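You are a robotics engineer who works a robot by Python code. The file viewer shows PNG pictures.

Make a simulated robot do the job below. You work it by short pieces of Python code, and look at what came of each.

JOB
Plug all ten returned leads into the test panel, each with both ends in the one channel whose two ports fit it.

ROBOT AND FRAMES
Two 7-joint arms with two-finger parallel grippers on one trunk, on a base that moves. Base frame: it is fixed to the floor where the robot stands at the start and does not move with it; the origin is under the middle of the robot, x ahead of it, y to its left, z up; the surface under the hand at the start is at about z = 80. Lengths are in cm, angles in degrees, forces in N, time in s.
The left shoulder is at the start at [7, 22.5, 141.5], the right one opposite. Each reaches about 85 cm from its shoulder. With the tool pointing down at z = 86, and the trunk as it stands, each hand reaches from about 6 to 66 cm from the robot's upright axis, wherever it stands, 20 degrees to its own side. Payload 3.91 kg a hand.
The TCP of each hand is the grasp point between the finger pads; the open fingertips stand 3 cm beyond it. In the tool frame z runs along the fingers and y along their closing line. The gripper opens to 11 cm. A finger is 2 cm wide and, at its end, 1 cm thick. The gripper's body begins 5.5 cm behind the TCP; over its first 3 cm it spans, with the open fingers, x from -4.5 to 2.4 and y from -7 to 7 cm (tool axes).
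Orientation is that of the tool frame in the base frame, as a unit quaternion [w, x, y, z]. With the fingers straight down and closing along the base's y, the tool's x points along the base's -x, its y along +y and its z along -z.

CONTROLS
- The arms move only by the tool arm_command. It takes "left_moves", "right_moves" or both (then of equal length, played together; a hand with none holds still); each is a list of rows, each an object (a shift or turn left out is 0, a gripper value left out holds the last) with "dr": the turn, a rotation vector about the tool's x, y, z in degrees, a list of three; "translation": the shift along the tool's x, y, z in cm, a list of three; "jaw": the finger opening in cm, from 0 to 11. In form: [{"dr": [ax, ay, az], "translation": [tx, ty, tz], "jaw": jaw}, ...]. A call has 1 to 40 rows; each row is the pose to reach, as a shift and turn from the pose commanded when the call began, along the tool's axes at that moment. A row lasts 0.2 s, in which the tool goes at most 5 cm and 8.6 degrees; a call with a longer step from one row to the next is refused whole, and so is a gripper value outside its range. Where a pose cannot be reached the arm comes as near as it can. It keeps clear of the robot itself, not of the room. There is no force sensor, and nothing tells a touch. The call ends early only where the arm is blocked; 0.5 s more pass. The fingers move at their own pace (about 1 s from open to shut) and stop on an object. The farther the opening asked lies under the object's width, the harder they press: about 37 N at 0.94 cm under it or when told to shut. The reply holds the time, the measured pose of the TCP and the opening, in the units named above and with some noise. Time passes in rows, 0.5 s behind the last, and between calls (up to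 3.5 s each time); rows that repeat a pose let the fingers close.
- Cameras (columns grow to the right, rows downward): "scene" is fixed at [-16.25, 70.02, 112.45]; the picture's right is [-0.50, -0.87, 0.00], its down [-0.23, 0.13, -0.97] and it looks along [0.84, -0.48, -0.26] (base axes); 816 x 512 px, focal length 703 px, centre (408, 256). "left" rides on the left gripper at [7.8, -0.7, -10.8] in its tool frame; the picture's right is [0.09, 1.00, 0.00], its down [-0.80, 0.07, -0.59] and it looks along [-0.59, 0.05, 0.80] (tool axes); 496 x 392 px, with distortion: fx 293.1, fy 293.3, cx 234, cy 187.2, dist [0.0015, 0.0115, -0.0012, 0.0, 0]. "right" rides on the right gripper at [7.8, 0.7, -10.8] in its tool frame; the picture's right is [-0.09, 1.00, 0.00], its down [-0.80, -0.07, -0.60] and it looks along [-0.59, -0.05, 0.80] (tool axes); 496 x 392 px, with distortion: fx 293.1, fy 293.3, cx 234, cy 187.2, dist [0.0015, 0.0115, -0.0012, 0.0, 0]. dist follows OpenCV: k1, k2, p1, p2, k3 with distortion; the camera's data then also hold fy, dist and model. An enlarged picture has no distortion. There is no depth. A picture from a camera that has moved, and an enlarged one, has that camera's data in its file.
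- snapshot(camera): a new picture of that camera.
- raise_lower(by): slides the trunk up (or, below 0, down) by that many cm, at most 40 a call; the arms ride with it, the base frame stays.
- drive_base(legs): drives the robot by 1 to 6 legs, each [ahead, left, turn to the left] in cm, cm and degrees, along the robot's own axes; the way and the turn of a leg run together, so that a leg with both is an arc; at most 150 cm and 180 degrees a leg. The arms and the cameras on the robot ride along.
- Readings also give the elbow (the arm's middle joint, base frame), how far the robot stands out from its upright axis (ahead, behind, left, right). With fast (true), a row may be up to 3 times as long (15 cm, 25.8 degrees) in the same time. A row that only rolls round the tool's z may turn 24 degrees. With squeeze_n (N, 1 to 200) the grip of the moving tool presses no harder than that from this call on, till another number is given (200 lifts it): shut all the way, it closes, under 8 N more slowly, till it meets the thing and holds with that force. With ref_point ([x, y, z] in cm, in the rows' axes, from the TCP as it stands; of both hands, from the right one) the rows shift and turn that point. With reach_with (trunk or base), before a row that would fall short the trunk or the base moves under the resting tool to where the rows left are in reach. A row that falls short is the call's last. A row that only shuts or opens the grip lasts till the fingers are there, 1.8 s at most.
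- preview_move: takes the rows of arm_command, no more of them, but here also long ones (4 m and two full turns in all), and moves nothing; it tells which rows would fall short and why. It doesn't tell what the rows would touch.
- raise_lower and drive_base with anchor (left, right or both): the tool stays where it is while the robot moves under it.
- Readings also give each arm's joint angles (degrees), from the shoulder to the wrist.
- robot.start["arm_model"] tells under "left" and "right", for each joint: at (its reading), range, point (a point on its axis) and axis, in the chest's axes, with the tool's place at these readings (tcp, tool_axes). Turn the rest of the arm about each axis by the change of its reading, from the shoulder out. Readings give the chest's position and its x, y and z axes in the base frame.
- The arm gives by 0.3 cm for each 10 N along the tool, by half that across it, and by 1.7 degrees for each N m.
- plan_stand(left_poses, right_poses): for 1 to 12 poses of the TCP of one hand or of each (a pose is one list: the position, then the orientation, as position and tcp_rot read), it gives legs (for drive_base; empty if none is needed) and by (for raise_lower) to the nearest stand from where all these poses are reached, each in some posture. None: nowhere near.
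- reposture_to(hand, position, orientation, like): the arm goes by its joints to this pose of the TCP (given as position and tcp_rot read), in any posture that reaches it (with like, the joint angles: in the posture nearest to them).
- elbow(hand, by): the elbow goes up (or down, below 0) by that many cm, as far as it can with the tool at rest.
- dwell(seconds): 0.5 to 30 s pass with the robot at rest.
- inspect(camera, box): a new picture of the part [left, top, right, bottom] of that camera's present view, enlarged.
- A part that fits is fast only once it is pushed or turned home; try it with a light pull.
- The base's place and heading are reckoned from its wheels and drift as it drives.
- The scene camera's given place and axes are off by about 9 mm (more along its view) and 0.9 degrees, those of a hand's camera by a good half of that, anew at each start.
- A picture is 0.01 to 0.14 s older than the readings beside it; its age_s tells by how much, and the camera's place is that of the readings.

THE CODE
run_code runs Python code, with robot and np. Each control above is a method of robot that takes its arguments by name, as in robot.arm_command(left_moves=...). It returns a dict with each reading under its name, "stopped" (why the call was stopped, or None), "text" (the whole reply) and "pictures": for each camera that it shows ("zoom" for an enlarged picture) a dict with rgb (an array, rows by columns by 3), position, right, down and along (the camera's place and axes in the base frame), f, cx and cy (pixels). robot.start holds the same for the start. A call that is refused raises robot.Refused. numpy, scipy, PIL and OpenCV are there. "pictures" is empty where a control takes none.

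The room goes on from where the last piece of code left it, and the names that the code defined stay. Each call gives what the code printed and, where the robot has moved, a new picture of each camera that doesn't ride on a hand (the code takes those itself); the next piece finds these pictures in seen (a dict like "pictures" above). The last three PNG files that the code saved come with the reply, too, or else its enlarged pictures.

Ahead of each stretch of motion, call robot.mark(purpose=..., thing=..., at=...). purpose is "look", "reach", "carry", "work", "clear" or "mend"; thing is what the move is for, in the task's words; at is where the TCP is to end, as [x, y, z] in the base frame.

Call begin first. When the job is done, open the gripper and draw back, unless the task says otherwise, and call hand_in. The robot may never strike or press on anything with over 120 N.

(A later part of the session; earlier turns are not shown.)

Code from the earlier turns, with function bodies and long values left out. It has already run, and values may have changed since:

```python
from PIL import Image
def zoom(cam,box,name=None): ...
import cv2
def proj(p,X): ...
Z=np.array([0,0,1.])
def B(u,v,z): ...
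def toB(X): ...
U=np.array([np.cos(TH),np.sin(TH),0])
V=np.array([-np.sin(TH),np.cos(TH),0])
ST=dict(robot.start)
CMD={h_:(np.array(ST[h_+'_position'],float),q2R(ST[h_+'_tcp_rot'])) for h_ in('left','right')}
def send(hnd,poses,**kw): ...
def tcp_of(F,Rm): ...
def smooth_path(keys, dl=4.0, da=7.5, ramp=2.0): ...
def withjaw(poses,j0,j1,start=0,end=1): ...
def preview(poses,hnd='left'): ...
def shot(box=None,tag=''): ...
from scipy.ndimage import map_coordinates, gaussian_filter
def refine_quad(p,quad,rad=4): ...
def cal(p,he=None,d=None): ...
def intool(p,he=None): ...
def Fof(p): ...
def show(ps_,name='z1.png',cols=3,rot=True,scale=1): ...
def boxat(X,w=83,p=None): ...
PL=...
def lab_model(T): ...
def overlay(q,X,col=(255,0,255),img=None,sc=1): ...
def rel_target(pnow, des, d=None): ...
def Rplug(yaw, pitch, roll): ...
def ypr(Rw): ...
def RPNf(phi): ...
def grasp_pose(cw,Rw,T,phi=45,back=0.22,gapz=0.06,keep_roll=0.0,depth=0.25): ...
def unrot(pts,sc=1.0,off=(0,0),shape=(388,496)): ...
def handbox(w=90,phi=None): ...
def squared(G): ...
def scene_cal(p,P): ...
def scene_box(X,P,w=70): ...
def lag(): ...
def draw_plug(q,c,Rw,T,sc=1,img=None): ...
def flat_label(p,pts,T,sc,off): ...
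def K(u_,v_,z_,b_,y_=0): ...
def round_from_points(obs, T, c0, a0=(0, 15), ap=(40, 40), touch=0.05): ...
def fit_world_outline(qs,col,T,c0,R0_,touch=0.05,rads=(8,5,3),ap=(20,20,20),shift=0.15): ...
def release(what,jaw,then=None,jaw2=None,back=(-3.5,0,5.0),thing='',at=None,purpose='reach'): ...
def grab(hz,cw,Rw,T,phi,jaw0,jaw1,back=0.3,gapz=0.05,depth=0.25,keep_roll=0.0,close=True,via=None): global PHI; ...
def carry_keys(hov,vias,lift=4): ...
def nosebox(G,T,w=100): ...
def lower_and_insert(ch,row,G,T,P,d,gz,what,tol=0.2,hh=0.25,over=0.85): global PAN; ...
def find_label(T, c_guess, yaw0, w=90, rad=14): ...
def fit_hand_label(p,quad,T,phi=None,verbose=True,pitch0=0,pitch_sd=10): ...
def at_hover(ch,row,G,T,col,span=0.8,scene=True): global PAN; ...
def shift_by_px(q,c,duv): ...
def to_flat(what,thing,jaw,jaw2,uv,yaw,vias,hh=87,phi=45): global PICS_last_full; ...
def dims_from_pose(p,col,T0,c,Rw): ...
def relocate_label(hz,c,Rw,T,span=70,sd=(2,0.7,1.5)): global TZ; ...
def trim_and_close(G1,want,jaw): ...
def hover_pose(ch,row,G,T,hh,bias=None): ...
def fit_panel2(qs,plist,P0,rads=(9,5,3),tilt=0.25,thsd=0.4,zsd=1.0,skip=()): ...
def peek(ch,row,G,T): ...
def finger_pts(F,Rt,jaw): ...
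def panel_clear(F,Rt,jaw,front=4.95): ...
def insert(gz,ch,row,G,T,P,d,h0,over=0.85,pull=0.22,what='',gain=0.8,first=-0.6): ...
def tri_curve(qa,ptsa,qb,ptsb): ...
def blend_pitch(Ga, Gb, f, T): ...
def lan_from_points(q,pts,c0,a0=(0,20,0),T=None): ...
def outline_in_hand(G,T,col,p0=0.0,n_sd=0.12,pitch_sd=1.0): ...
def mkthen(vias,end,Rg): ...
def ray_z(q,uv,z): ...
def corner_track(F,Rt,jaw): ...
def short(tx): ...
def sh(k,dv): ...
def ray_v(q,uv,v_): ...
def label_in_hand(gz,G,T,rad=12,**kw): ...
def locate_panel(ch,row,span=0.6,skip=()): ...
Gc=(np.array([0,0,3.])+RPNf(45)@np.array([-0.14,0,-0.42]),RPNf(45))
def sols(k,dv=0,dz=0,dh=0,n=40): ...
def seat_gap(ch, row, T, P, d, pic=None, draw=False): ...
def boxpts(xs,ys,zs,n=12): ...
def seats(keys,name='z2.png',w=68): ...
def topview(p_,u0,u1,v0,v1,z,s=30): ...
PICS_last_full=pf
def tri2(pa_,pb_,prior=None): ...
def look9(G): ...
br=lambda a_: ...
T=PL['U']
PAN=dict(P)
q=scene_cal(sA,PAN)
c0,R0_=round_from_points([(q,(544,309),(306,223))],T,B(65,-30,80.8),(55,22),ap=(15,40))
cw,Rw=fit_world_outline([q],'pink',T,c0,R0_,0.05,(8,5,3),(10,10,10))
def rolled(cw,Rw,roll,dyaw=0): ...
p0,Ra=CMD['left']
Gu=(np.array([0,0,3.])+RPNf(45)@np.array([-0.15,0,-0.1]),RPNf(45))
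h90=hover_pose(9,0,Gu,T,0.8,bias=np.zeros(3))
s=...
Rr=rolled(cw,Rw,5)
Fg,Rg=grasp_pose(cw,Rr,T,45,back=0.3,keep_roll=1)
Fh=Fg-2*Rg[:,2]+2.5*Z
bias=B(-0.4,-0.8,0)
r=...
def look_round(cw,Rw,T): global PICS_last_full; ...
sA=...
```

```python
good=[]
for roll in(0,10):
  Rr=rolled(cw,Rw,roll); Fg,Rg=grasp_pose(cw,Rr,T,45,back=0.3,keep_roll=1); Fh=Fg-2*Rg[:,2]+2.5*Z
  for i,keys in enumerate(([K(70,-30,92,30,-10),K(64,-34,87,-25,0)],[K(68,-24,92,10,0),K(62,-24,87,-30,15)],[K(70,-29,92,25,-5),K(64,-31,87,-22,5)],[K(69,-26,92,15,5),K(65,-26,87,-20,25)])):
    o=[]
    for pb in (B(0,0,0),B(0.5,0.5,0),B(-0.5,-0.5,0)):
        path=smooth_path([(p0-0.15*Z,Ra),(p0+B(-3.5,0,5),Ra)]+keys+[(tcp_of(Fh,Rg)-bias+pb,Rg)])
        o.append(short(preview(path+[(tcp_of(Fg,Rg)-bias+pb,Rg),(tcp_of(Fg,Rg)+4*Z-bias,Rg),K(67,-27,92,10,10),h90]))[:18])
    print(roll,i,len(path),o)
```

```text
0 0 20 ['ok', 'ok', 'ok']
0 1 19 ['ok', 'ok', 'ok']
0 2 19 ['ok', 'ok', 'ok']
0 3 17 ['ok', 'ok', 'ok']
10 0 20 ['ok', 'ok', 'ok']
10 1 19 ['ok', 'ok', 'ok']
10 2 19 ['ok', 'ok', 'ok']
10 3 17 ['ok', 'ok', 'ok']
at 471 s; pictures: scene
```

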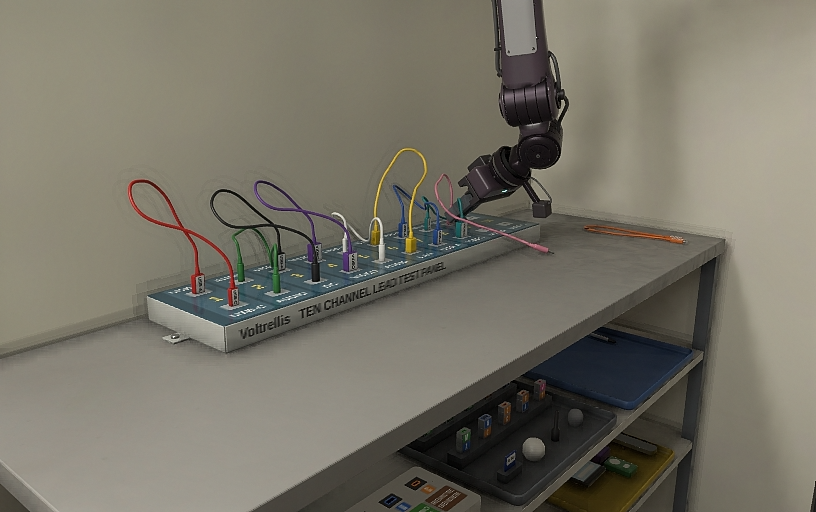

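```python
ROLL=8
Rr=rolled(cw,Rw,ROLL); Fg,Rg=grasp_pose(cw,Rr,T,45,back=0.3,keep_roll=1); Fh=Fg-2*Rg[:,2]+2.5*Z
r=release('pink lead, USB-A plug',2.5,[K(69,-26,92,15,5),K(65,-26,87.5,-20,25),(tcp_of(Fh,Rg)-bias,Rg)],2.8,thing='pink lead, AUDIO plug',at=tcp_of(Fg,Rg))
if r: hz,sA=look_round(cw,Rw,T)
```

```text
left hand would fall short: row 15, 16, 17 (row 15: joint 3, 7 at its end (1 is at the shoulder); short by 0.9 cm and 4.0 degrees; another posture of the arm reaches the last pose; with reach_with the robot looks for a place from which the rows are in reach)
at 475 s; pictures: scene
```

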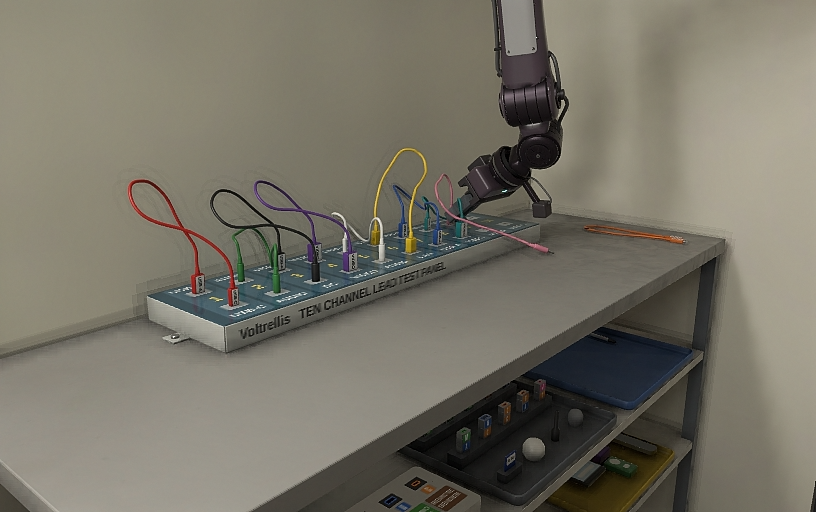

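```python
for i,keys in enumerate(([K(70,-30,92,30,-10),K(64,-34,87,-25,0)],[K(68,-24,92,10,0),K(62,-24,87,-30,15)],[K(70,-29,92,25,-5),K(64,-31,87,-22,5)],[K(69,-26,92,15,5),K(65,-26,87,-20,25)],[K(71,-29,91,30,0),K(66,-32,86,-5,5)],[K(71,-28,91,35,10),K(66,-29,86,5,30)])):
    o=[]
    for pb in (B(0,0,0),B(0.5,0.5,0.3),B(-0.5,-0.5,0),B(0,0,0.7)):
        path=withjaw(smooth_path([(p0-0.15*Z,Ra),(p0-0.15*Z+B(-3.5,0,5),Ra)]+[(k[0]+pb,k[1]) for k in keys]+[(tcp_of(Fh,Rg)-bias+pb,Rg)]),2.5,2.8,0.3,1)
        o.append(short(preview(path))[:18])
    print(i,len(path),o)
```

```text
0 20 ['ok', 'ok', 'ok', 'ok']
1 19 ['row 16 joint 3, 7 ', 'row 17 joint 3, 7 ', 'row 16 joint 3, 7 ', 'row 17 joint 3, 7 ']
2 19 ['row 16 joint 3, 7 ', 'row 17 joint 3, 7 ', 'row 16 joint 3, 7 ', 'row 17 joint 3, 7 ']
3 17 ['row 15 joint 3, 7 ', 'row 15 joint 3, 7 ', 'row 15 joint 3, 7 ', 'row 15 joint 3, 7 ']
4 17 ['row 14 joint 3, 7 ', 'row 14 joint 3, 7 ', 'row 14 joint 3, 7 ', 'row 15 joint 3, 7 ']
5 15 ['ok', 'row 8 joint 3, 7 a', 'row 7 joint 3, 7 a', 'row 7 joint 3, 7 a']
at 479 s; pictures: scene
```

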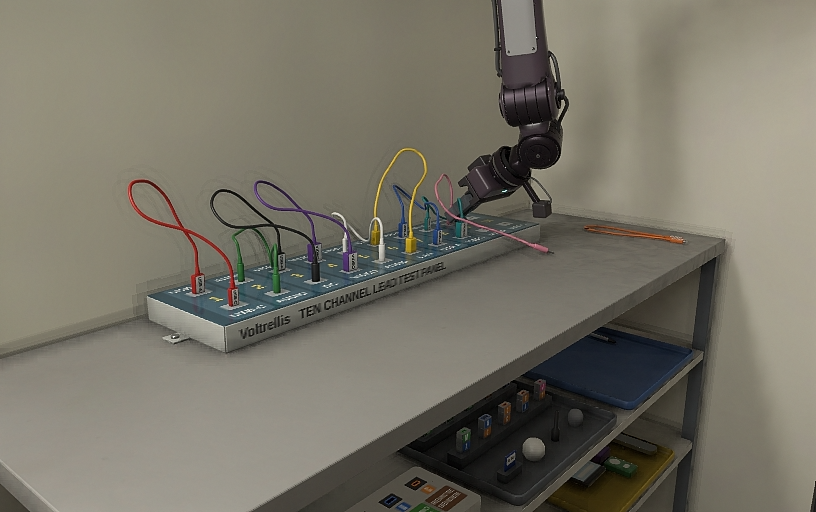

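```python
r=release('pink lead, USB-A plug',2.5,[K(70,-30,92,30,-10),K(64,-34,87,-25,0),(tcp_of(Fh,Rg)-bias,Rg)],2.8,thing='pink lead, AUDIO plug',at=tcp_of(Fg,Rg))
if r: hz,sA=look_round(cw,Rw,T)
```

```text
t 483.4 stopped None | err [-0.44 -0.74 -0.06] [-0.52  0.2   0.23] gap 2.54 q [8.0, 81.5, -89.9, 92.4, 20.5, -55.3, 142.2]
t 490.5 stopped None | err [-0.58 -1.03 -0.  ] [-0.13  0.4   0.27] gap 2.73 q [-50.1, 38.2, 36.7, 85.6, -68.4, -3.0, 150.0]
at 491 s; pictures: scene, z1.png
```

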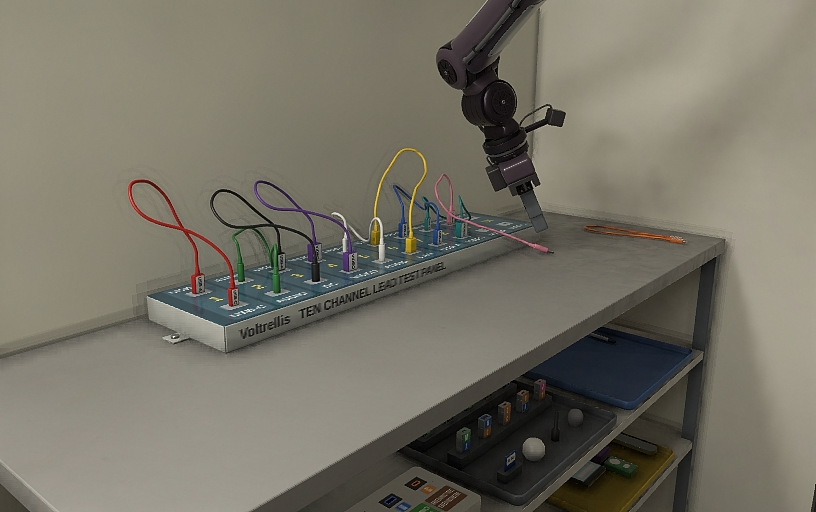

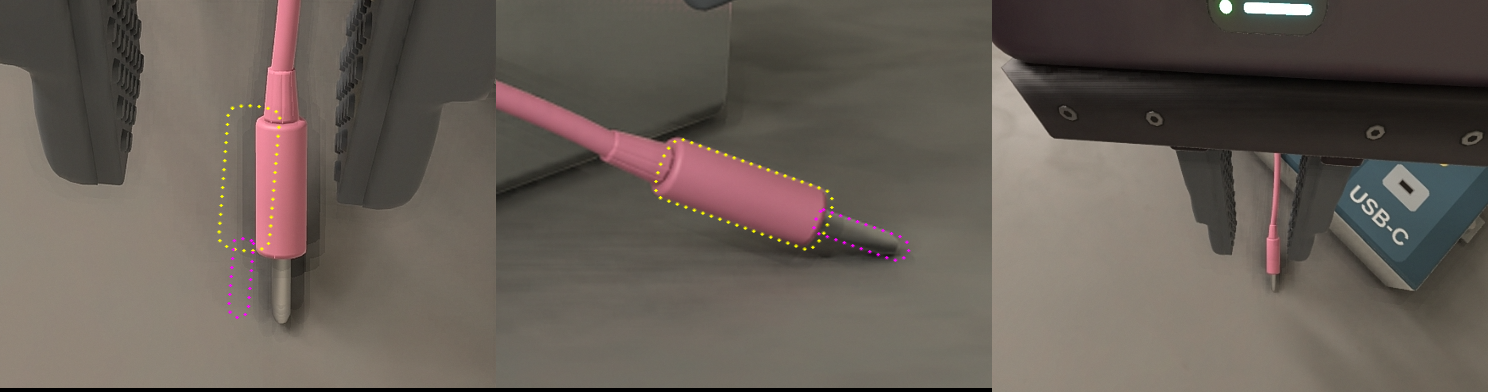

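```python
hz=shot(boxat(cw+0.3*Rw[:,0]+0.5*Rw[:,1],100),'h'); sA=zoom('scene',scene_box(cw,PAN,70))
qh=cal(hz); qs=scene_cal(sA,PAN)
cg=cw+0.62*Rw[:,1]+0.08*Rw[:,0]; cg[2]=cw[2]-0.1; Rg0=rolled(cw,Rw,0,4)
c1,R1=fit_world_outline([qh],'pink',T,cg,Rg0,0.15,(12,8,5,3),(5,1.5,10))
c2,R2=fit_world_outline([qh,qs],'pink',T,c1,R1,0.3,(10,6,3),(5,5,10))
show([draw_plug(qh,c1,R1,T)[::-1,::-1],draw_plug(qh,c2,R2,T)[::-1,::-1],draw_plug(qs,c2,R2,T)[62:450,160:656]],rot=False)
Fg,Rg=grasp_pose(c1,rolled(c1,R1,ROLL),T,45,back=0.3,keep_roll=1); print('F',toB(Fg),'clear',panel_clear(Fg,Rg,2.2,4.6),panel_clear(Fg,Rg,2.2,4.9))
```

```text
plug [ 66.12 -30.66  81.06] yaw,pitch,roll [49.61 22.7   0.  ] sd [ 0.02  0.01  0.11  0.15  0.69 10.  ] low 0.05 [(0, 'b', 86), (0, 'n', 35)] 0.23
  plug [ 66.15 -30.67  80.84] yaw,pitch,roll [48.68 17.37 -0.  ] sd [ 0.    0.    0.    0.08  0.15 10.  ] low 0.04 [(0, 'b', 86), (0, 'n', 34), (1, 'b', 56), (1, 'n', 12)] 0.38
F [ 66.   -30.79  80.99] clear 1.3984274124403129 1.243557786958533
at 494 s; pictures: z1.png
```

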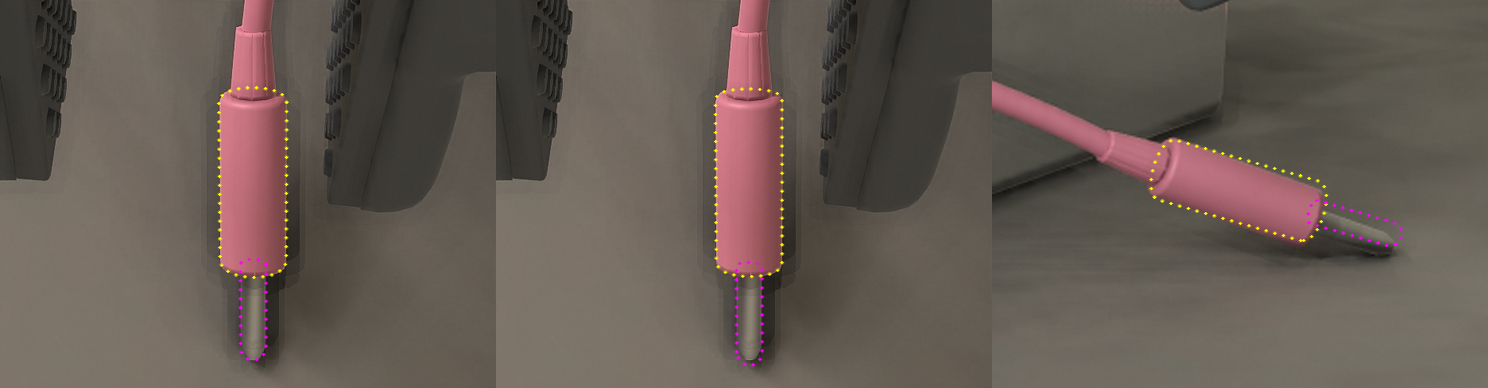

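```python
al=(c1-qh['position']); al/=-al[2]; c3=c1+0.1*al; R3=Rplug(49.4,22,ROLL); TZ=79.85
G=grab(hz,c3,R3,T,45,2.8,2.2,back=0.3,gapz=0.08,depth=0.3,keep_roll=1)
if G is not None:
    gz=shot(nosebox(G,T,110),'g'); s_=zoom('scene',scene_box(c3,PAN,70))
    show([gz['rgb'][::-1,::-1],draw_plug(intool(gz),*G,T)[::-1,::-1],s_['rgb'][62:450,160:656]],rot=False)
```

```text
t 499.5 stopped None | err [-0.46 -0.89 -0.19] [-0.53  0.41  0.08] gap 0.77 q [-43.5, 36.0, 30.4, 80.1, -62.0, -7.1, 150.0]
  expected (p,w,n) [-0.19  0.    0.04] F [ 66.03 -30.79  80.85] wrist [ 70.02 -22.82 100.96]
at 500 s; pictures: scene, z1.png
```

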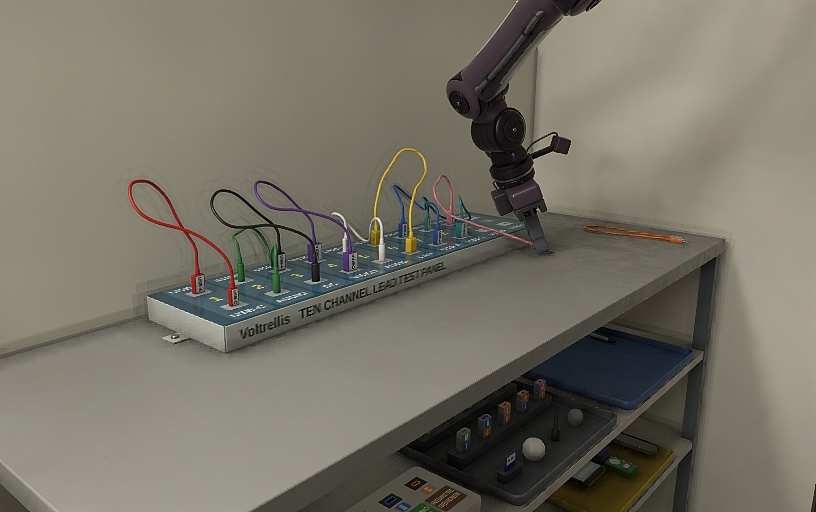

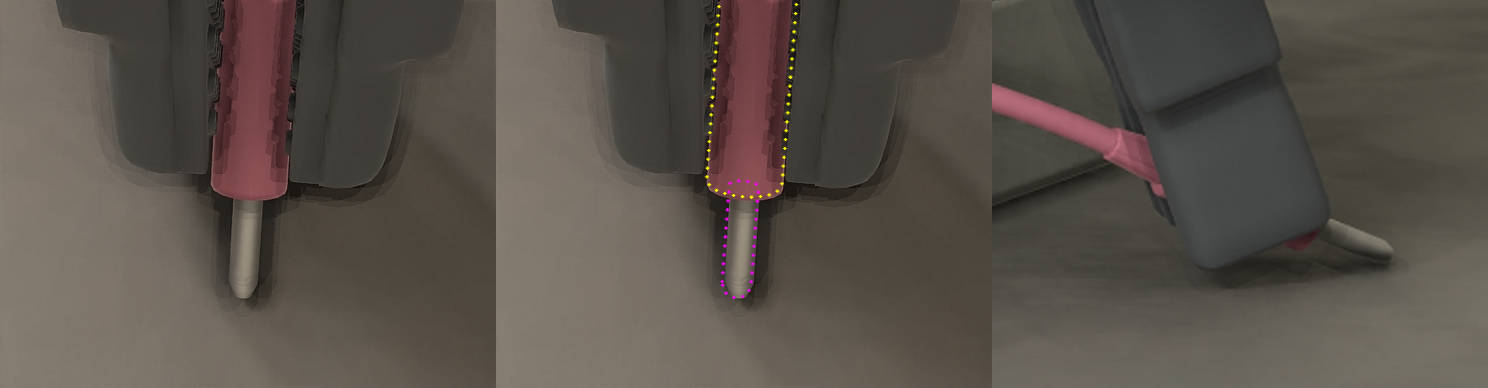

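```python
hov=hover_pose(9,0,G,T,0.8,bias=B(-0.8,-0.7,-0.1))
for vias in ([(65,-30,89,0.35),(70,-28.5,91,0.85)],[(65,-32,88,0.3),(70,-30,90,0.8)]):
    path=smooth_path(carry_keys(hov,vias,lift=3),dl=3.4,da=6.8,ramp=2.5)
    tx=short(preview(path)); tx2=short(preview(path+[(hov[0]-3.2*Z,hov[1])])); print(len(path),tx,tx2)
    if tx=='ok': break
if tx=='ok':
    robot.mark(purpose='carry',thing='pink lead, AUDIO plug',at=list(hov[0]))
    r=send('left',path)
    if r['left_finger_gap']>0.6: gz,P,d,G1,G2=at_hover(9,0,G,T,'pink',0.8)
```

```text
15 ok ok
t 503.5 stopped None | err [-0.43 -0.71 -0.27] [-0.41  0.46  0.54] gap 0.77 q [-53.3, 19.0, 16.0, 104.3, 24.1, -37.6, 58.8]
  camTCP err [-0.82 -0.62 -0.37] [-0.35  0.33  0.44]
  panel {'th': 20.41, 'u0': 75.07, 'v0': 24.14, 'z': 83.22} tilt [0.23 0.01] med 0.72 [(9, 0, 42), (8, 0, 20), (8, 1, 22), (10, 0, 53), (10, 1, 60), (7, 0, 23), (7, 1, 24)]
  nose fit (p,w,n,pitch,yaw) [0.03 0.01 0.07 2.25 0.51] [55, 46, 23] centre-F [-0.19 -0.01  0.18]
  tip - port (u,v,z): -0.180 0.224 0.513  turn about u,v,z [-0.49 -1.81  0.44]
at 504 s; pictures: scene, z1.png, z2.png
```

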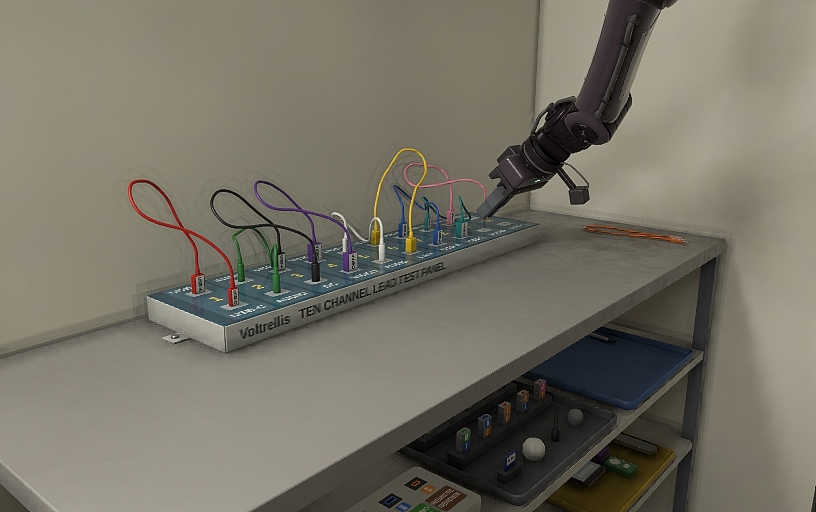

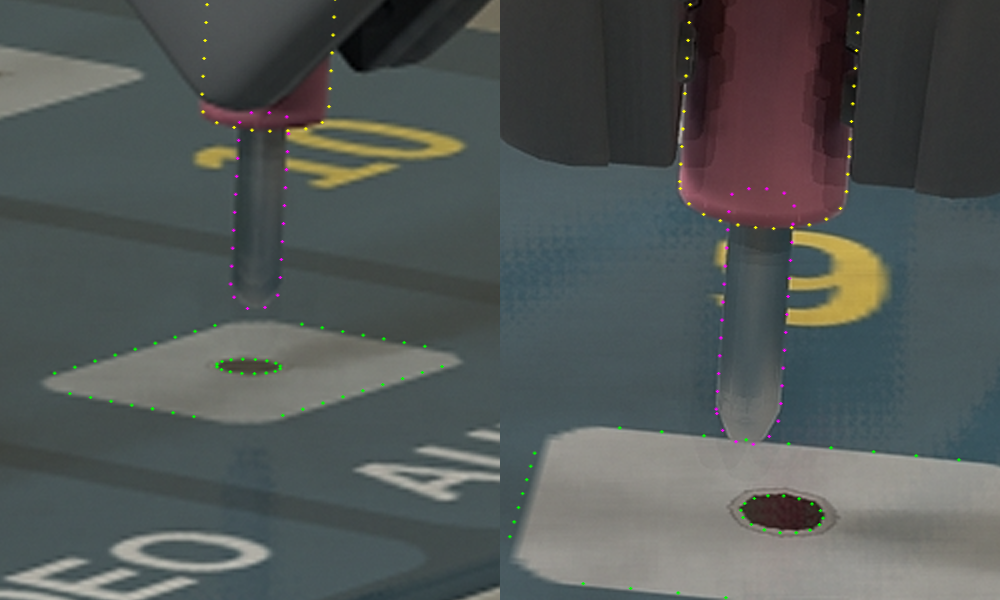

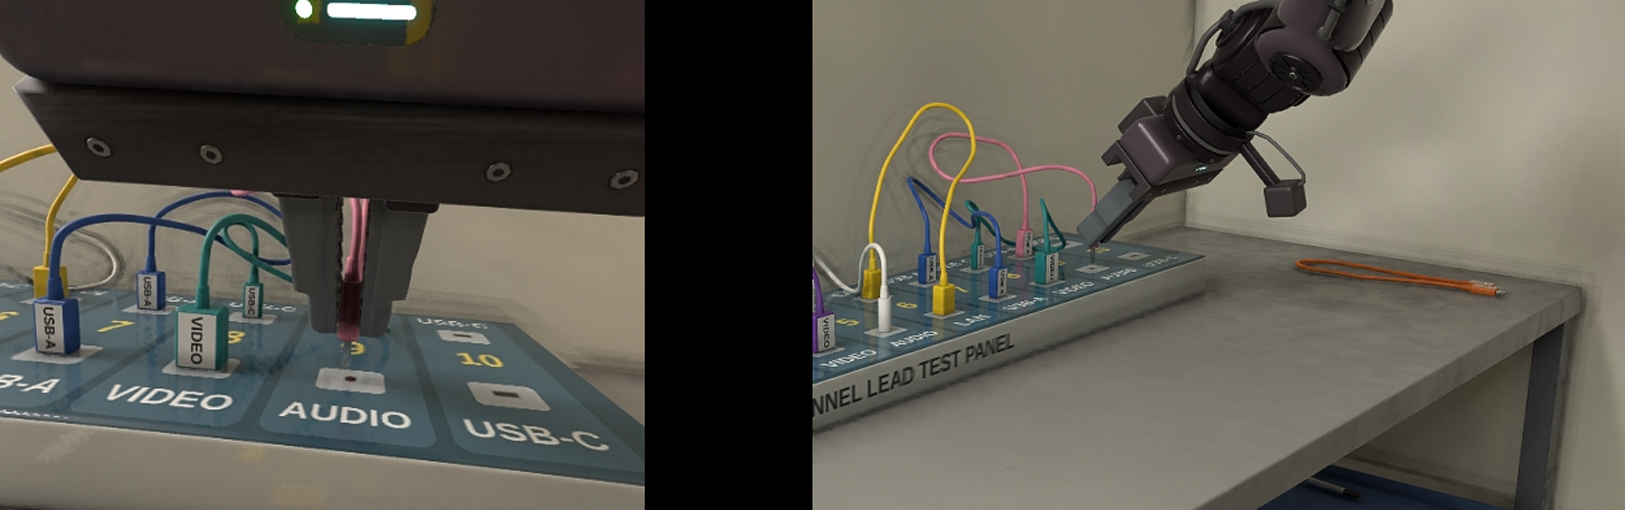

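```python
G=G2; DU=0.0
ok,info=lower_and_insert(9,0,G,T,P,d,gz,'pink lead, AUDIO plug',over=1.0); print(ok)
```

```text
correction [ 0.33 -0.25 -0.2 ]
t 504.3 stopped None | err [-0.43 -0.89 -0.02] [-0.28  0.29  0.32] gap 0.77 q [-53.1, 19.5, 17.3, 104.5, 20.6, -39.4, 59.8]
  camTCP err [-0.79 -0.62 -0.07] [-0.22  0.23  0.41]
  panel {'th': 20.49, 'u0': 75.08, 'v0': 24.01, 'z': 83.39} tilt [ 0.17 -0.1 ] med 0.69 [(9, 0, 46), (8, 0, 22), (8, 1, 23), (10, 0, 53), (10, 1, 60), (7, 0, 23), (7, 1, 24)]
tip err [0.02 0.02 0.43]
t 505.1 stopped None | err [-0.48 -0.87  0.2 ] [-0.49  0.23  0.37] gap 0.77 q [-52.0, 19.3, 17.1, 102.7, 20.0, -38.3, 60.2]
  lag change [-0.07  0.05  0.25]
t 506.2 stopped None | err [-0.42 -0.84  0.92] [-0.23 -0.87  0.52] gap 0.76 q [-50.1, 19.1, 15.4, 99.8, 22.2, -36.4, 59.3]
  lag change [-0.02  0.03  0.87]
  camTCP err [-0.84 -0.59  0.73] [-0.22 -0.85  0.58]
  panel {'th': 20.63, 'u0': 75.02, 'v0': 23.82, 'z': 83.16} tilt [0.17 0.15] med 0.71 [(9, 0, 15), (8, 0, 19), (8, 1, 24), (10, 0, 60), (10, 1, 60), (7, 0, 23), (7, 1, 20)]
  pressed: tip [-0.    0.   -1.41]
t 506.9 stopped None | err [-0.37 -0.97 -0.28] [-0.54  0.74  0.26] gap 0.77 q [-51.4, 19.7, 16.2, 101.3, 19.9, -37.8, 60.9]
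  lag change [ 0.   -0.05 -0.24]
  camTCP err [-0.8  -0.61 -0.3 ] [-0.51  0.69  0.33]
  panel {'th': 20.57, 'u0': 75.03, 'v0': 23.9, 'z': 83.42} tilt [ 0.09 -0.33] med 0.76 [(9, 0, 16), (8, 0, 18), (8, 1, 24), (10, 0, 54), (10, 1, 60), (7, 0, 23), (7, 1, 19)]
tip [-0.02  0.   -1.4 ] of -1.4
True
at 507 s; pictures: scene, z1.png
```

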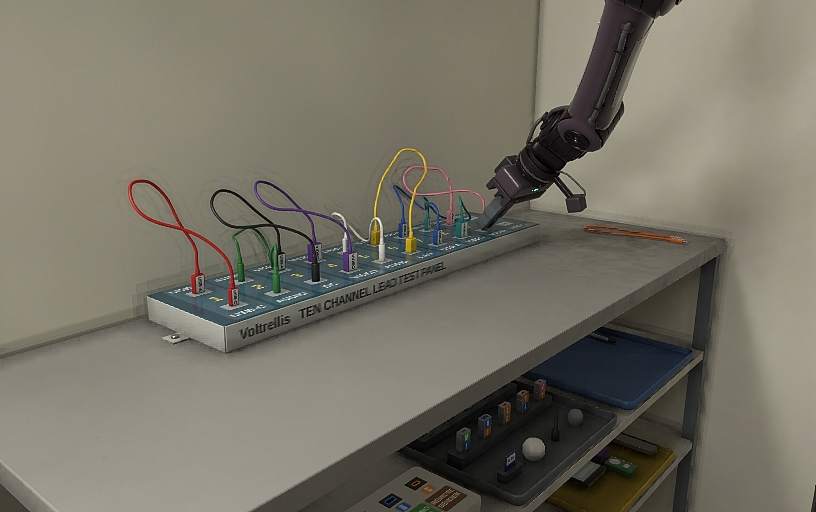

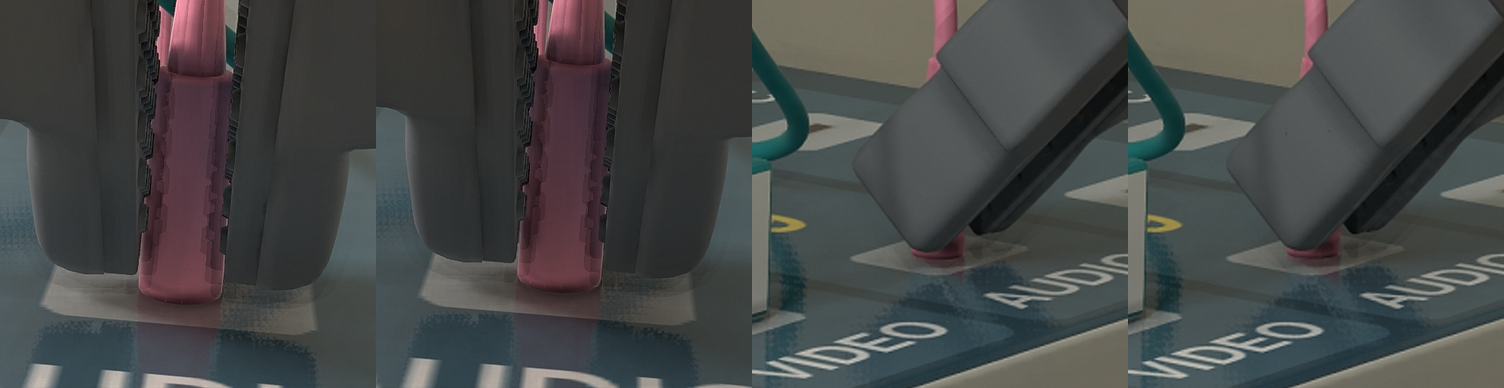

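```python
T=PL['C']; p0,Ra=CMD['left']; print(toB(ST['left_elbow']))
hA1=hover_pose(10,1,Gc,T,0.8,bias=np.zeros(3)); hA0=hover_pose(10,0,Gc,T,0.8,bias=np.zeros(3))
a=[K(57.5,-53,80.6,-45,3),K(52.5,-53.4,80.6,-45,3)]
b=[K(53,-53,85,-45,0),K(54,-42,94,-35,-10),K(58,-30,95,-15,-12),K(70,-32,92,22,-4),K(80,-33.3,88,42,0),hA1]
for i,keys in enumerate(([K(66,-31,90,15,0),K(60,-43,87,-28,0)],[K(66,-30,90,5,-5),K(60,-42,87,-38,-5)],[K(67,-33,90,28,-5),K(61,-46,87,-10,-5)])):
    path=withjaw(smooth_path([(p0-0.15*Z,Ra),(p0-0.15*Z+B(-3.5,0,5),Ra)]+keys+[K(58,-53,84.5,-45,3)]),2,3,0.3,1)
    print(i,len(path),short(preview(path)),short(preview(path+a)),short(preview(path+a+b)))
```

```text
[ 40.79  -5.62 120.97]
0 16 ok ok ok
1 18 ok ok ok
2 16 row 9 the arm would meet the robot's body row 9 the arm would meet the robot's body row 9 the arm would meet the robot's body
at 507 s; pictures: scene
```

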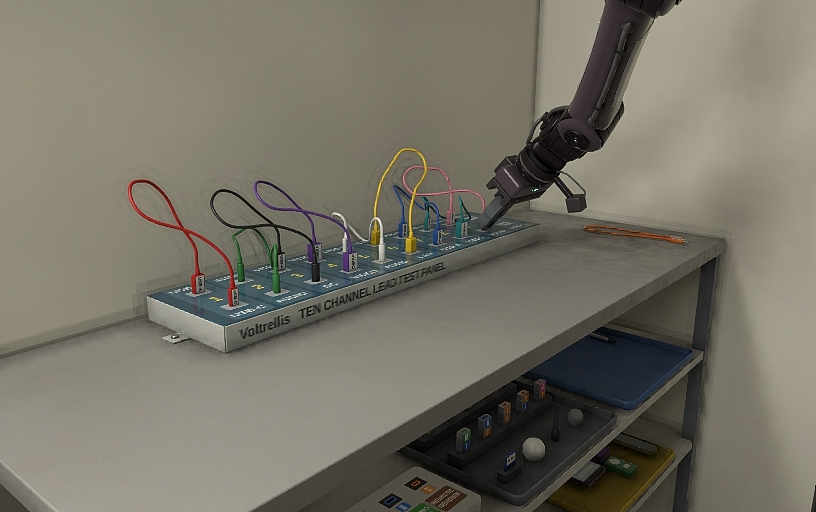

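```python
r=release('pink lead, AUDIO plug',2.0,[K(66,-30.5,90,10,-3),K(60,-42.5,87,-33,-3),K(57.8,-53.1,84.5,-45,3)],3.4,thing='orange USB-C lead, first plug',at=a[1][0])
if r:
    pf=shot(None,'h'); PICS_last_full=pf
    hz,cw,Rw=find_label(T,B(52.2,-54.25,80.2),3)
    Image.fromarray(topview(pf,48,64,-60,-48,80.1,48)).save('z2.png')
    show([pf['rgb'][::-1,::-1],draw_plug(cal(hz),cw,Rw,T)[::-1,::-1]],rot=False,scale=1.5)
```

```text
t 507.6 stopped None | err [-0.38 -0.68 -0.05] [-0.16  0.44  0.38] gap 1.94 q [-51.4, 19.9, 16.1, 101.2, 20.5, -37.9, 60.5]
t 513.7 stopped None | err [-0.68 -1.   -0.04] [-0.14  0.51  0.13] gap 3.36 q [35.6, 42.7, -55.0, 40.7, -84.6, 18.3, 140.5]
  label [ 52.77 -55.19  80.32] yaw 0.1 table z 79.99 res 0.2
at 514 s; pictures: scene, z2.png, z1.png
```

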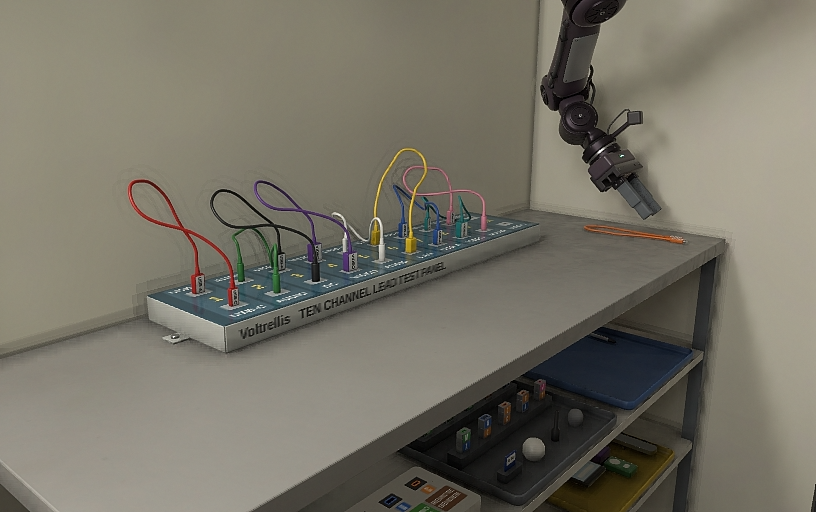

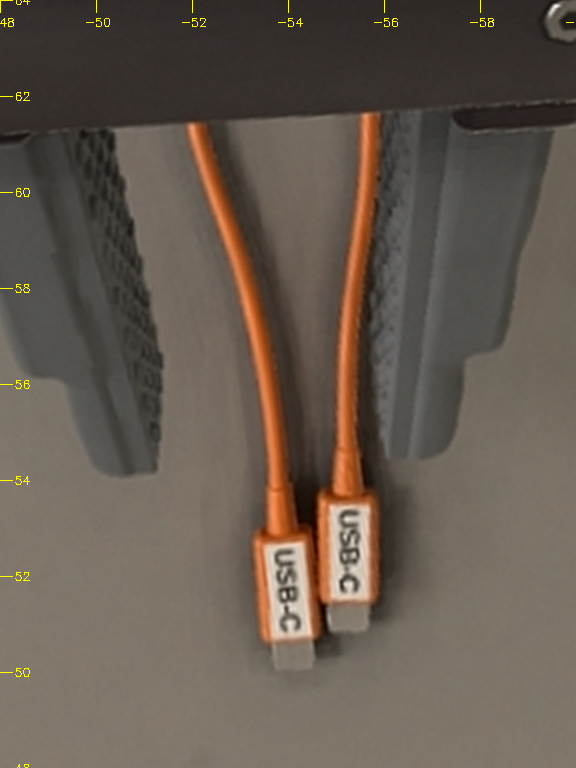

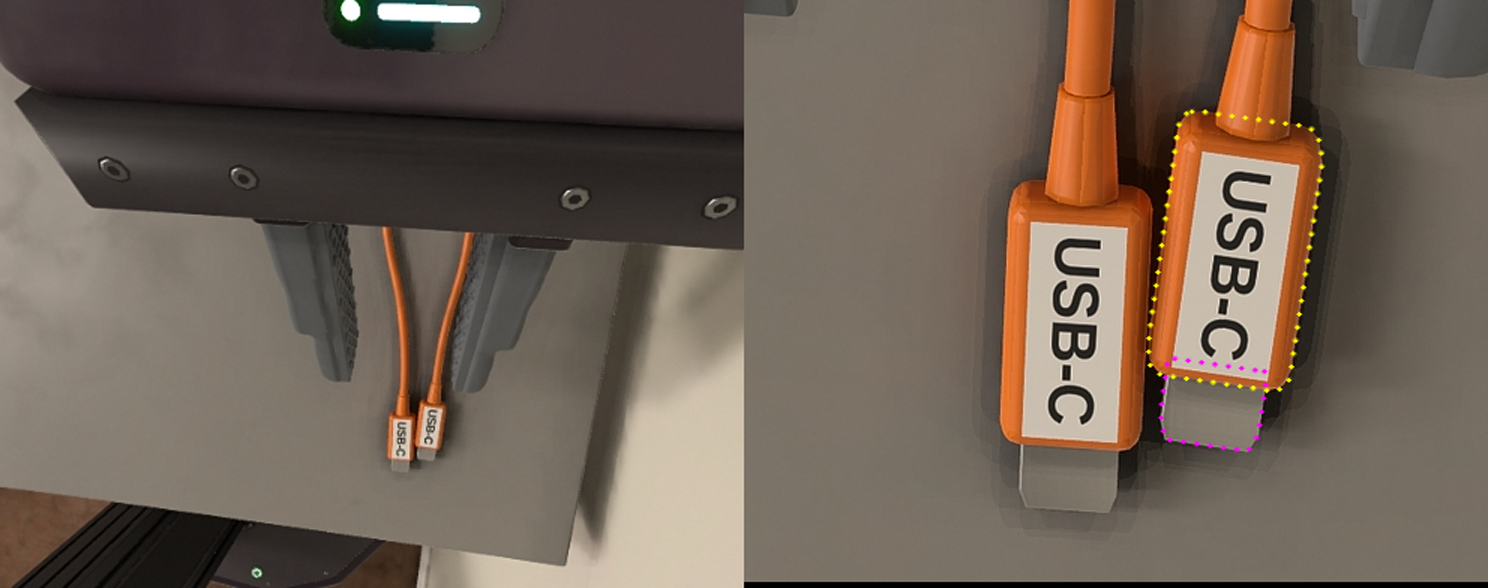

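```python
def label_near(c_guess,yaw0,T,span=0.4,w=90):
    hz=shot(boxat(c_guess,w),'h'); q=cal(hz); img=cv2.GaussianBlur(hz['rgb'].min(2).astype(np.float32),(0,0),2); best=(-1e9,)
    lm=lab_model(T); t=np.linspace(0.1,0.9,7)[:,None]
    def ring(s_):
        a_=lm*[1+s_/(T['lL']/2),1+s_/(T['lW']/2),1]; return np.concatenate([a_[i]*(1-t)+a_[(i+1)%4]*t for i in range(4)])
    gs=np.arange(-span,span+0.01,0.04); D=np.array([a_*U+b_*V for a_ in gs for b_ in gs])
    for yaw in yaw0+np.arange(-16,17,2):
        Rw=Rplug(yaw,0,0); sc=0
        for rr,sg in((ring(-0.06),1),(ring(0.08),-1)):
            uv=proj(q,(c_guess+D[:,None]+(rr@Rw.T)[None]).reshape(-1,3))[0]; sc=sc+sg*map_coordinates(img,uv.T[::-1],order=1,mode='nearest').reshape(len(D),-1).mean(1)
        if sc.max()>best[0]: best=(sc.max(),c_guess+D[sc.argmax()],yaw)
    qd=refine_quad(hz,proj(q,best[1]+lm@Rplug(best[2],0,0).T)[0],7); qd=refine_quad(hz,qd,3)
    x=flat_label(hz,unrot(qd),T,1,(0,0)); return hz,x[:3],Rplug(x[3],0,0)
hz,cw,Rw=label_near(B(51.95,-53.9,80.3),4,T)
TZ=79.93
Fg,Rg=grasp_pose(cw,Rw,T,45,back=0.3,gapz=0.06); print(toB(Fg))
Fl=B(56.7,-53.15,Fg[2]+0.05)
hz3=shot(boxat(B(55,-54.3,80),170),'h'); q=cal(hz3)
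img=overlay(q,corner_track(Fg,Rg,1.9),(0,255,0),None,1); img=overlay(q,corner_track(Fl,Rg,1.2),(255,255,0),img,1)
show([img[::-1,::-1],draw_plug(cal(hz),cw,Rw,T)[::-1,::-1]],rot=False,scale=1.6)
```

```text
label [ 51.98 -53.94  80.31] yaw 4.9 table z 79.981 res 0.3
[ 51.89 -53.95  80.7 ]
at 514 s; pictures: z1.png
```

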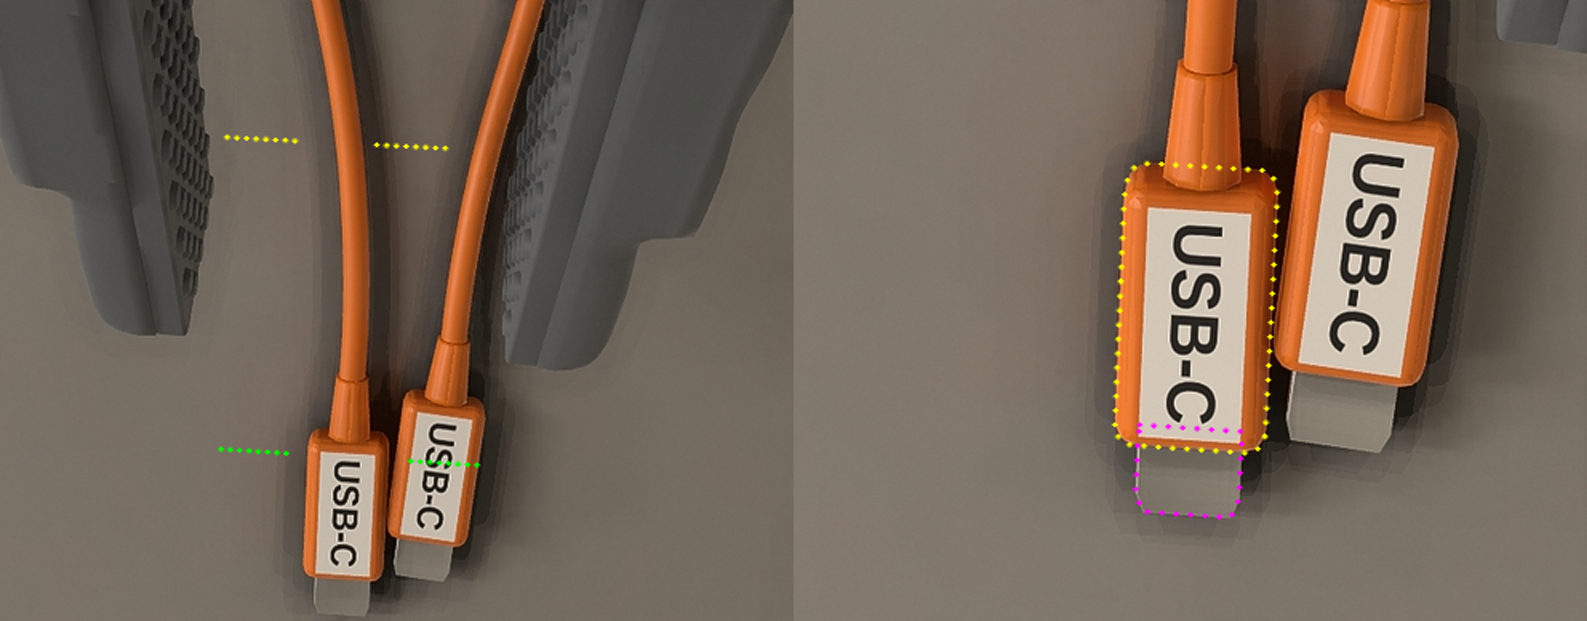

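```python
TZ=79.97
Fg,Rg=grasp_pose(cw,Rw,T,45,back=0.3,gapz=0.06); Fl=B(56.7,-53.2,Fg[2]+0.03)
tg=rel_target(hz,(tcp_of(Fl,Rg),Rg))
path=withjaw(smooth_path([CMD['left'],tg],dl=1.6),3.4,1.2,0,0.45)
tx=short(preview(path+[rel_target(hz,(tcp_of(Fg,Rg),Rg))])); print(len(path),tx)
if tx=='ok':
    robot.mark(purpose='reach',thing='orange USB-C lead, first plug',at=list(tcp_of(Fg,Rg)))
    l0=lag(); send('left',path); print(lag()-l0)
    pf=shot(None,'h'); PICS_last_full=pf
    hz,cw2,Rw2=label_near(cw,4.9,T); print(toB(cw2-cw),'F',toB(Fof(pf)),'want',toB(Fl))
    s_=zoom('scene',scene_box(Fl,PAN,80))
    show([pf['rgb'][::-1,::-1],draw_plug(cal(hz),cw2,Rw2,T)[::-1,::-1],s_['rgb'][62:450,160:656]],rot=False)
```

```text
5 ok
t 514.9 stopped None | err [-0.34 -0.81  0.02] [-0.37  0.16  0.16] gap 1.17 q [41.1, 37.8, -75.0, 30.0, -76.0, 33.7, 139.9]
[ 0.38 -0.03 -0.03]
  label [ 52.07 -54.18  80.15] yaw 4.9 table z 79.819 res 0.4
[ 0.09 -0.23 -0.16] F [ 57.1  -53.33  80.65] want [ 56.7  -53.2   80.77]
at 515 s; pictures: scene, z1.png
```

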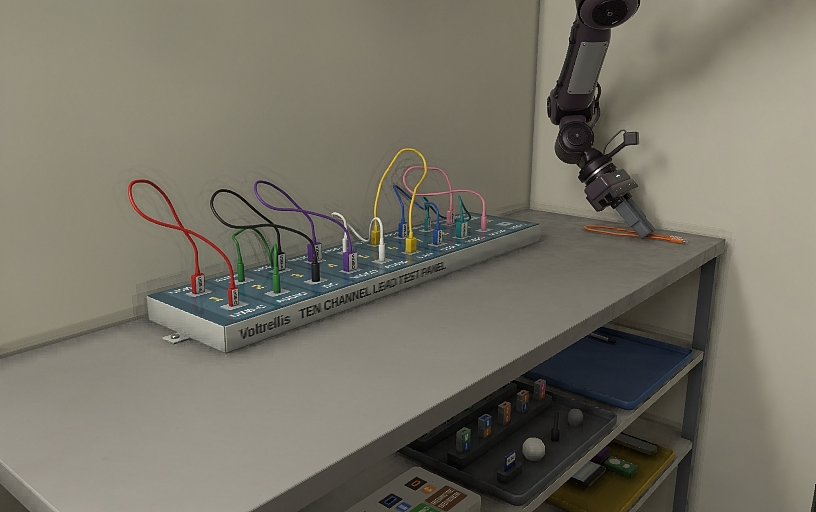

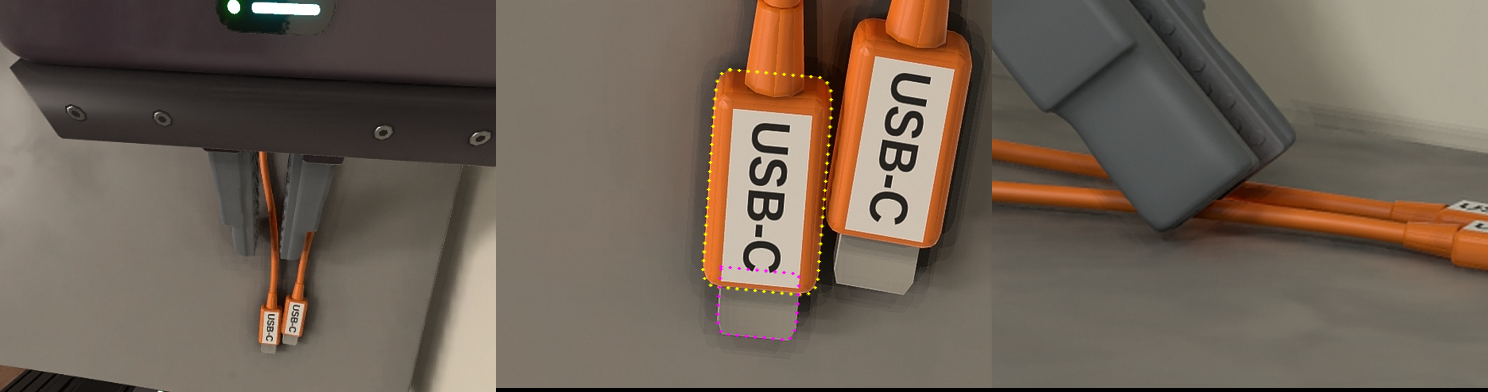

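```python
cw,Rw=cw2,Rw2; TZ=79.82
Fg,Rg=grasp_pose(cw,Rw,T,45,back=0.3,gapz=0.06)
t1=rel_target(hz,(tcp_of(Fg-3.2*Rw[:,0],Rg),Rg)); p0,Ra=CMD['left']
rows=[(p0+0.3*(t1[0]-p0),t1[1],2.0),(p0+0.7*(t1[0]-p0),t1[1],3.2),(t1[0],t1[1],4.4),(t1[0],t1[1],5.6),(t1[0],t1[1],1.9)]
l0=lag(); send('left',rows); print(lag()-l0)
pf=shot(None,'h'); PICS_last_full=pf
Image.fromarray(topview(pf,48,62,-61,-49,80.1,48)).save('z2.png'); show([pf['rgb'][::-1,::-1]],rot=False,scale=1.5)
```

```text
t 516.7 stopped None | err [-0.26 -1.03  0.01] [-0.27  0.28  0.01] gap 1.87 q [37.7, 39.9, -68.4, 38.1, -74.6, 27.7, 144.9]
[-0.05 -0.27  0.11]
at 517 s; pictures: scene, z2.png, z1.png
```

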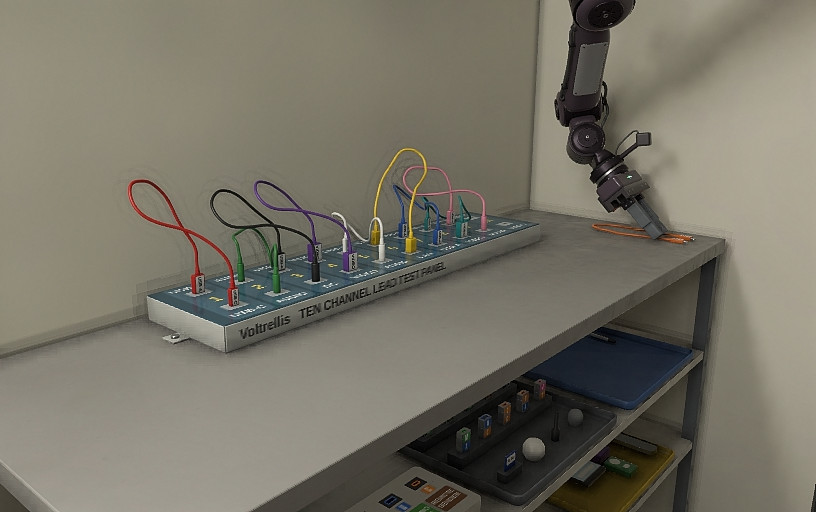

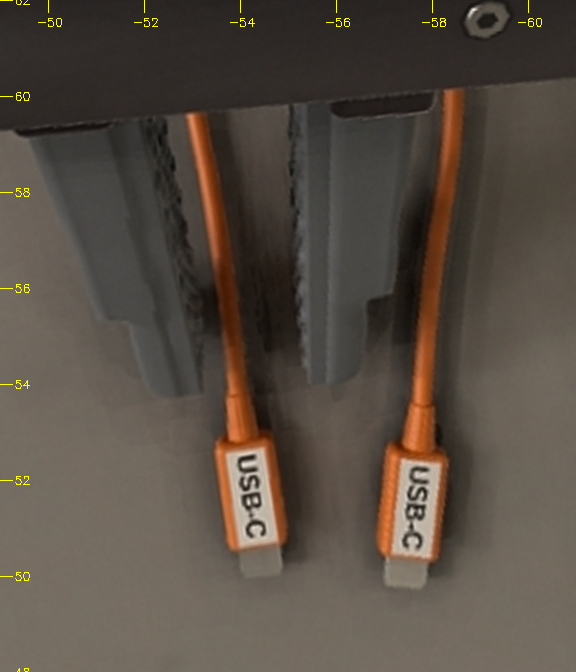

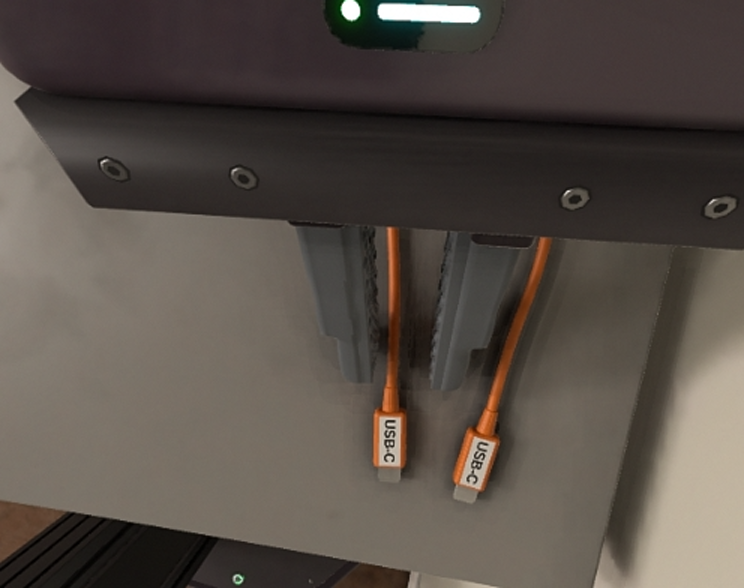

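```python
hz,cw,Rw=label_near(B(51.8,-54.2,80.15),9,T)
TZ=round(cw[2]-T['H']/2,2)
G=grab(hz,cw,Rw,T,45,2.3,2.3,back=0.3,gapz=0.08,close=False)
if G is not None:
    gz=shot(handbox(),'g')
    G1=label_in_hand(gz,G,T); show([draw_plug(intool(gz),*G1,T)[::-1,::-1]],rot=False)
```

```text
label [ 51.93 -54.2   80.32] yaw 8.0 table z 79.988 res 0.4
t 517.8 stopped None | err [-0.4  -0.94  0.27] [-0.4   0.51 -0.03] gap 2.27 q [29.6, 45.4, -61.8, 54.2, -67.9, 23.4, 155.6]
  expected (p,w,n) [-0.09  0.   -0.46] F [ 51.84 -54.21  80.78] wrist [ 67.24 -52.04  96.33]
  plug centre - F (p,w,n): [-0.258, 0.147, -0.595] roll,pitch,yaw [ 0.2  -0.56  0.09] res 0.01
at 518 s; pictures: scene, z1.png
```

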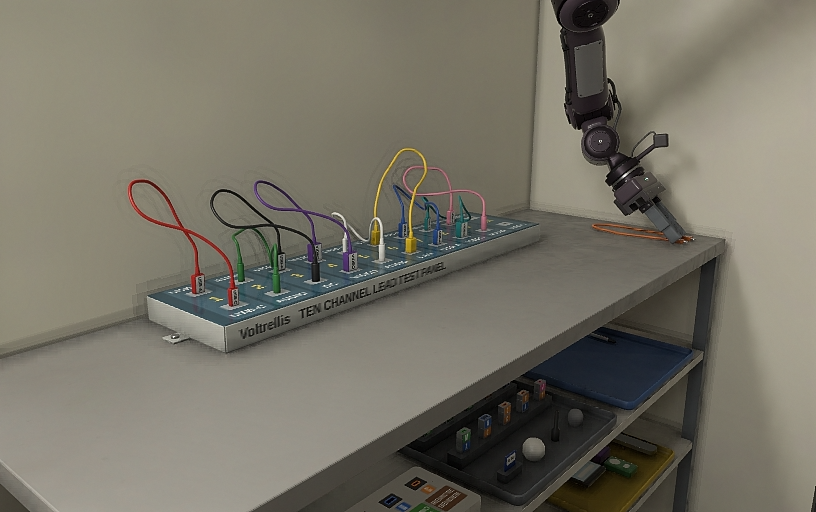

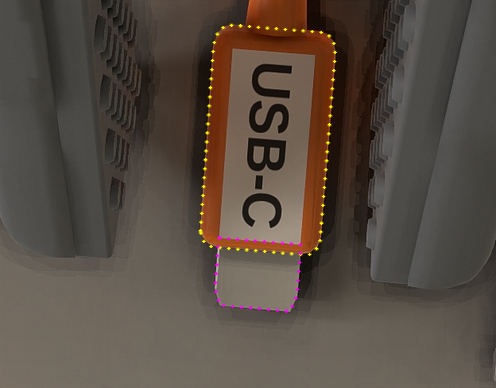

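```python
G=trim_and_close(G1,[-0.08,0,-0.36],2.0)
gz=shot(handbox(),'g'); G1=label_in_hand(gz,G,T); G=squared(G1)
show([gz['rgb'][::-1,::-1],draw_plug(intool(gz),*G1,T)[::-1,::-1]],rot=False)
s_=zoom('scene',[560,195,710,289]); Image.fromarray(s_['rgb']).save('z2.png')
```

```text
t 518.6 stopped None | err [-0.57 -0.86  0.4 ] [-0.2   0.56 -0.12] gap 1.07 q [30.3, 44.8, -62.4, 53.0, -68.4, 23.5, 155.1]
  plug centre - F (p,w,n): [-0.076, -0.002, -0.488] roll,pitch,yaw [ 0.21 -0.43  0.14] res 0.07
at 519 s; pictures: scene, z1.png, z2.png
```

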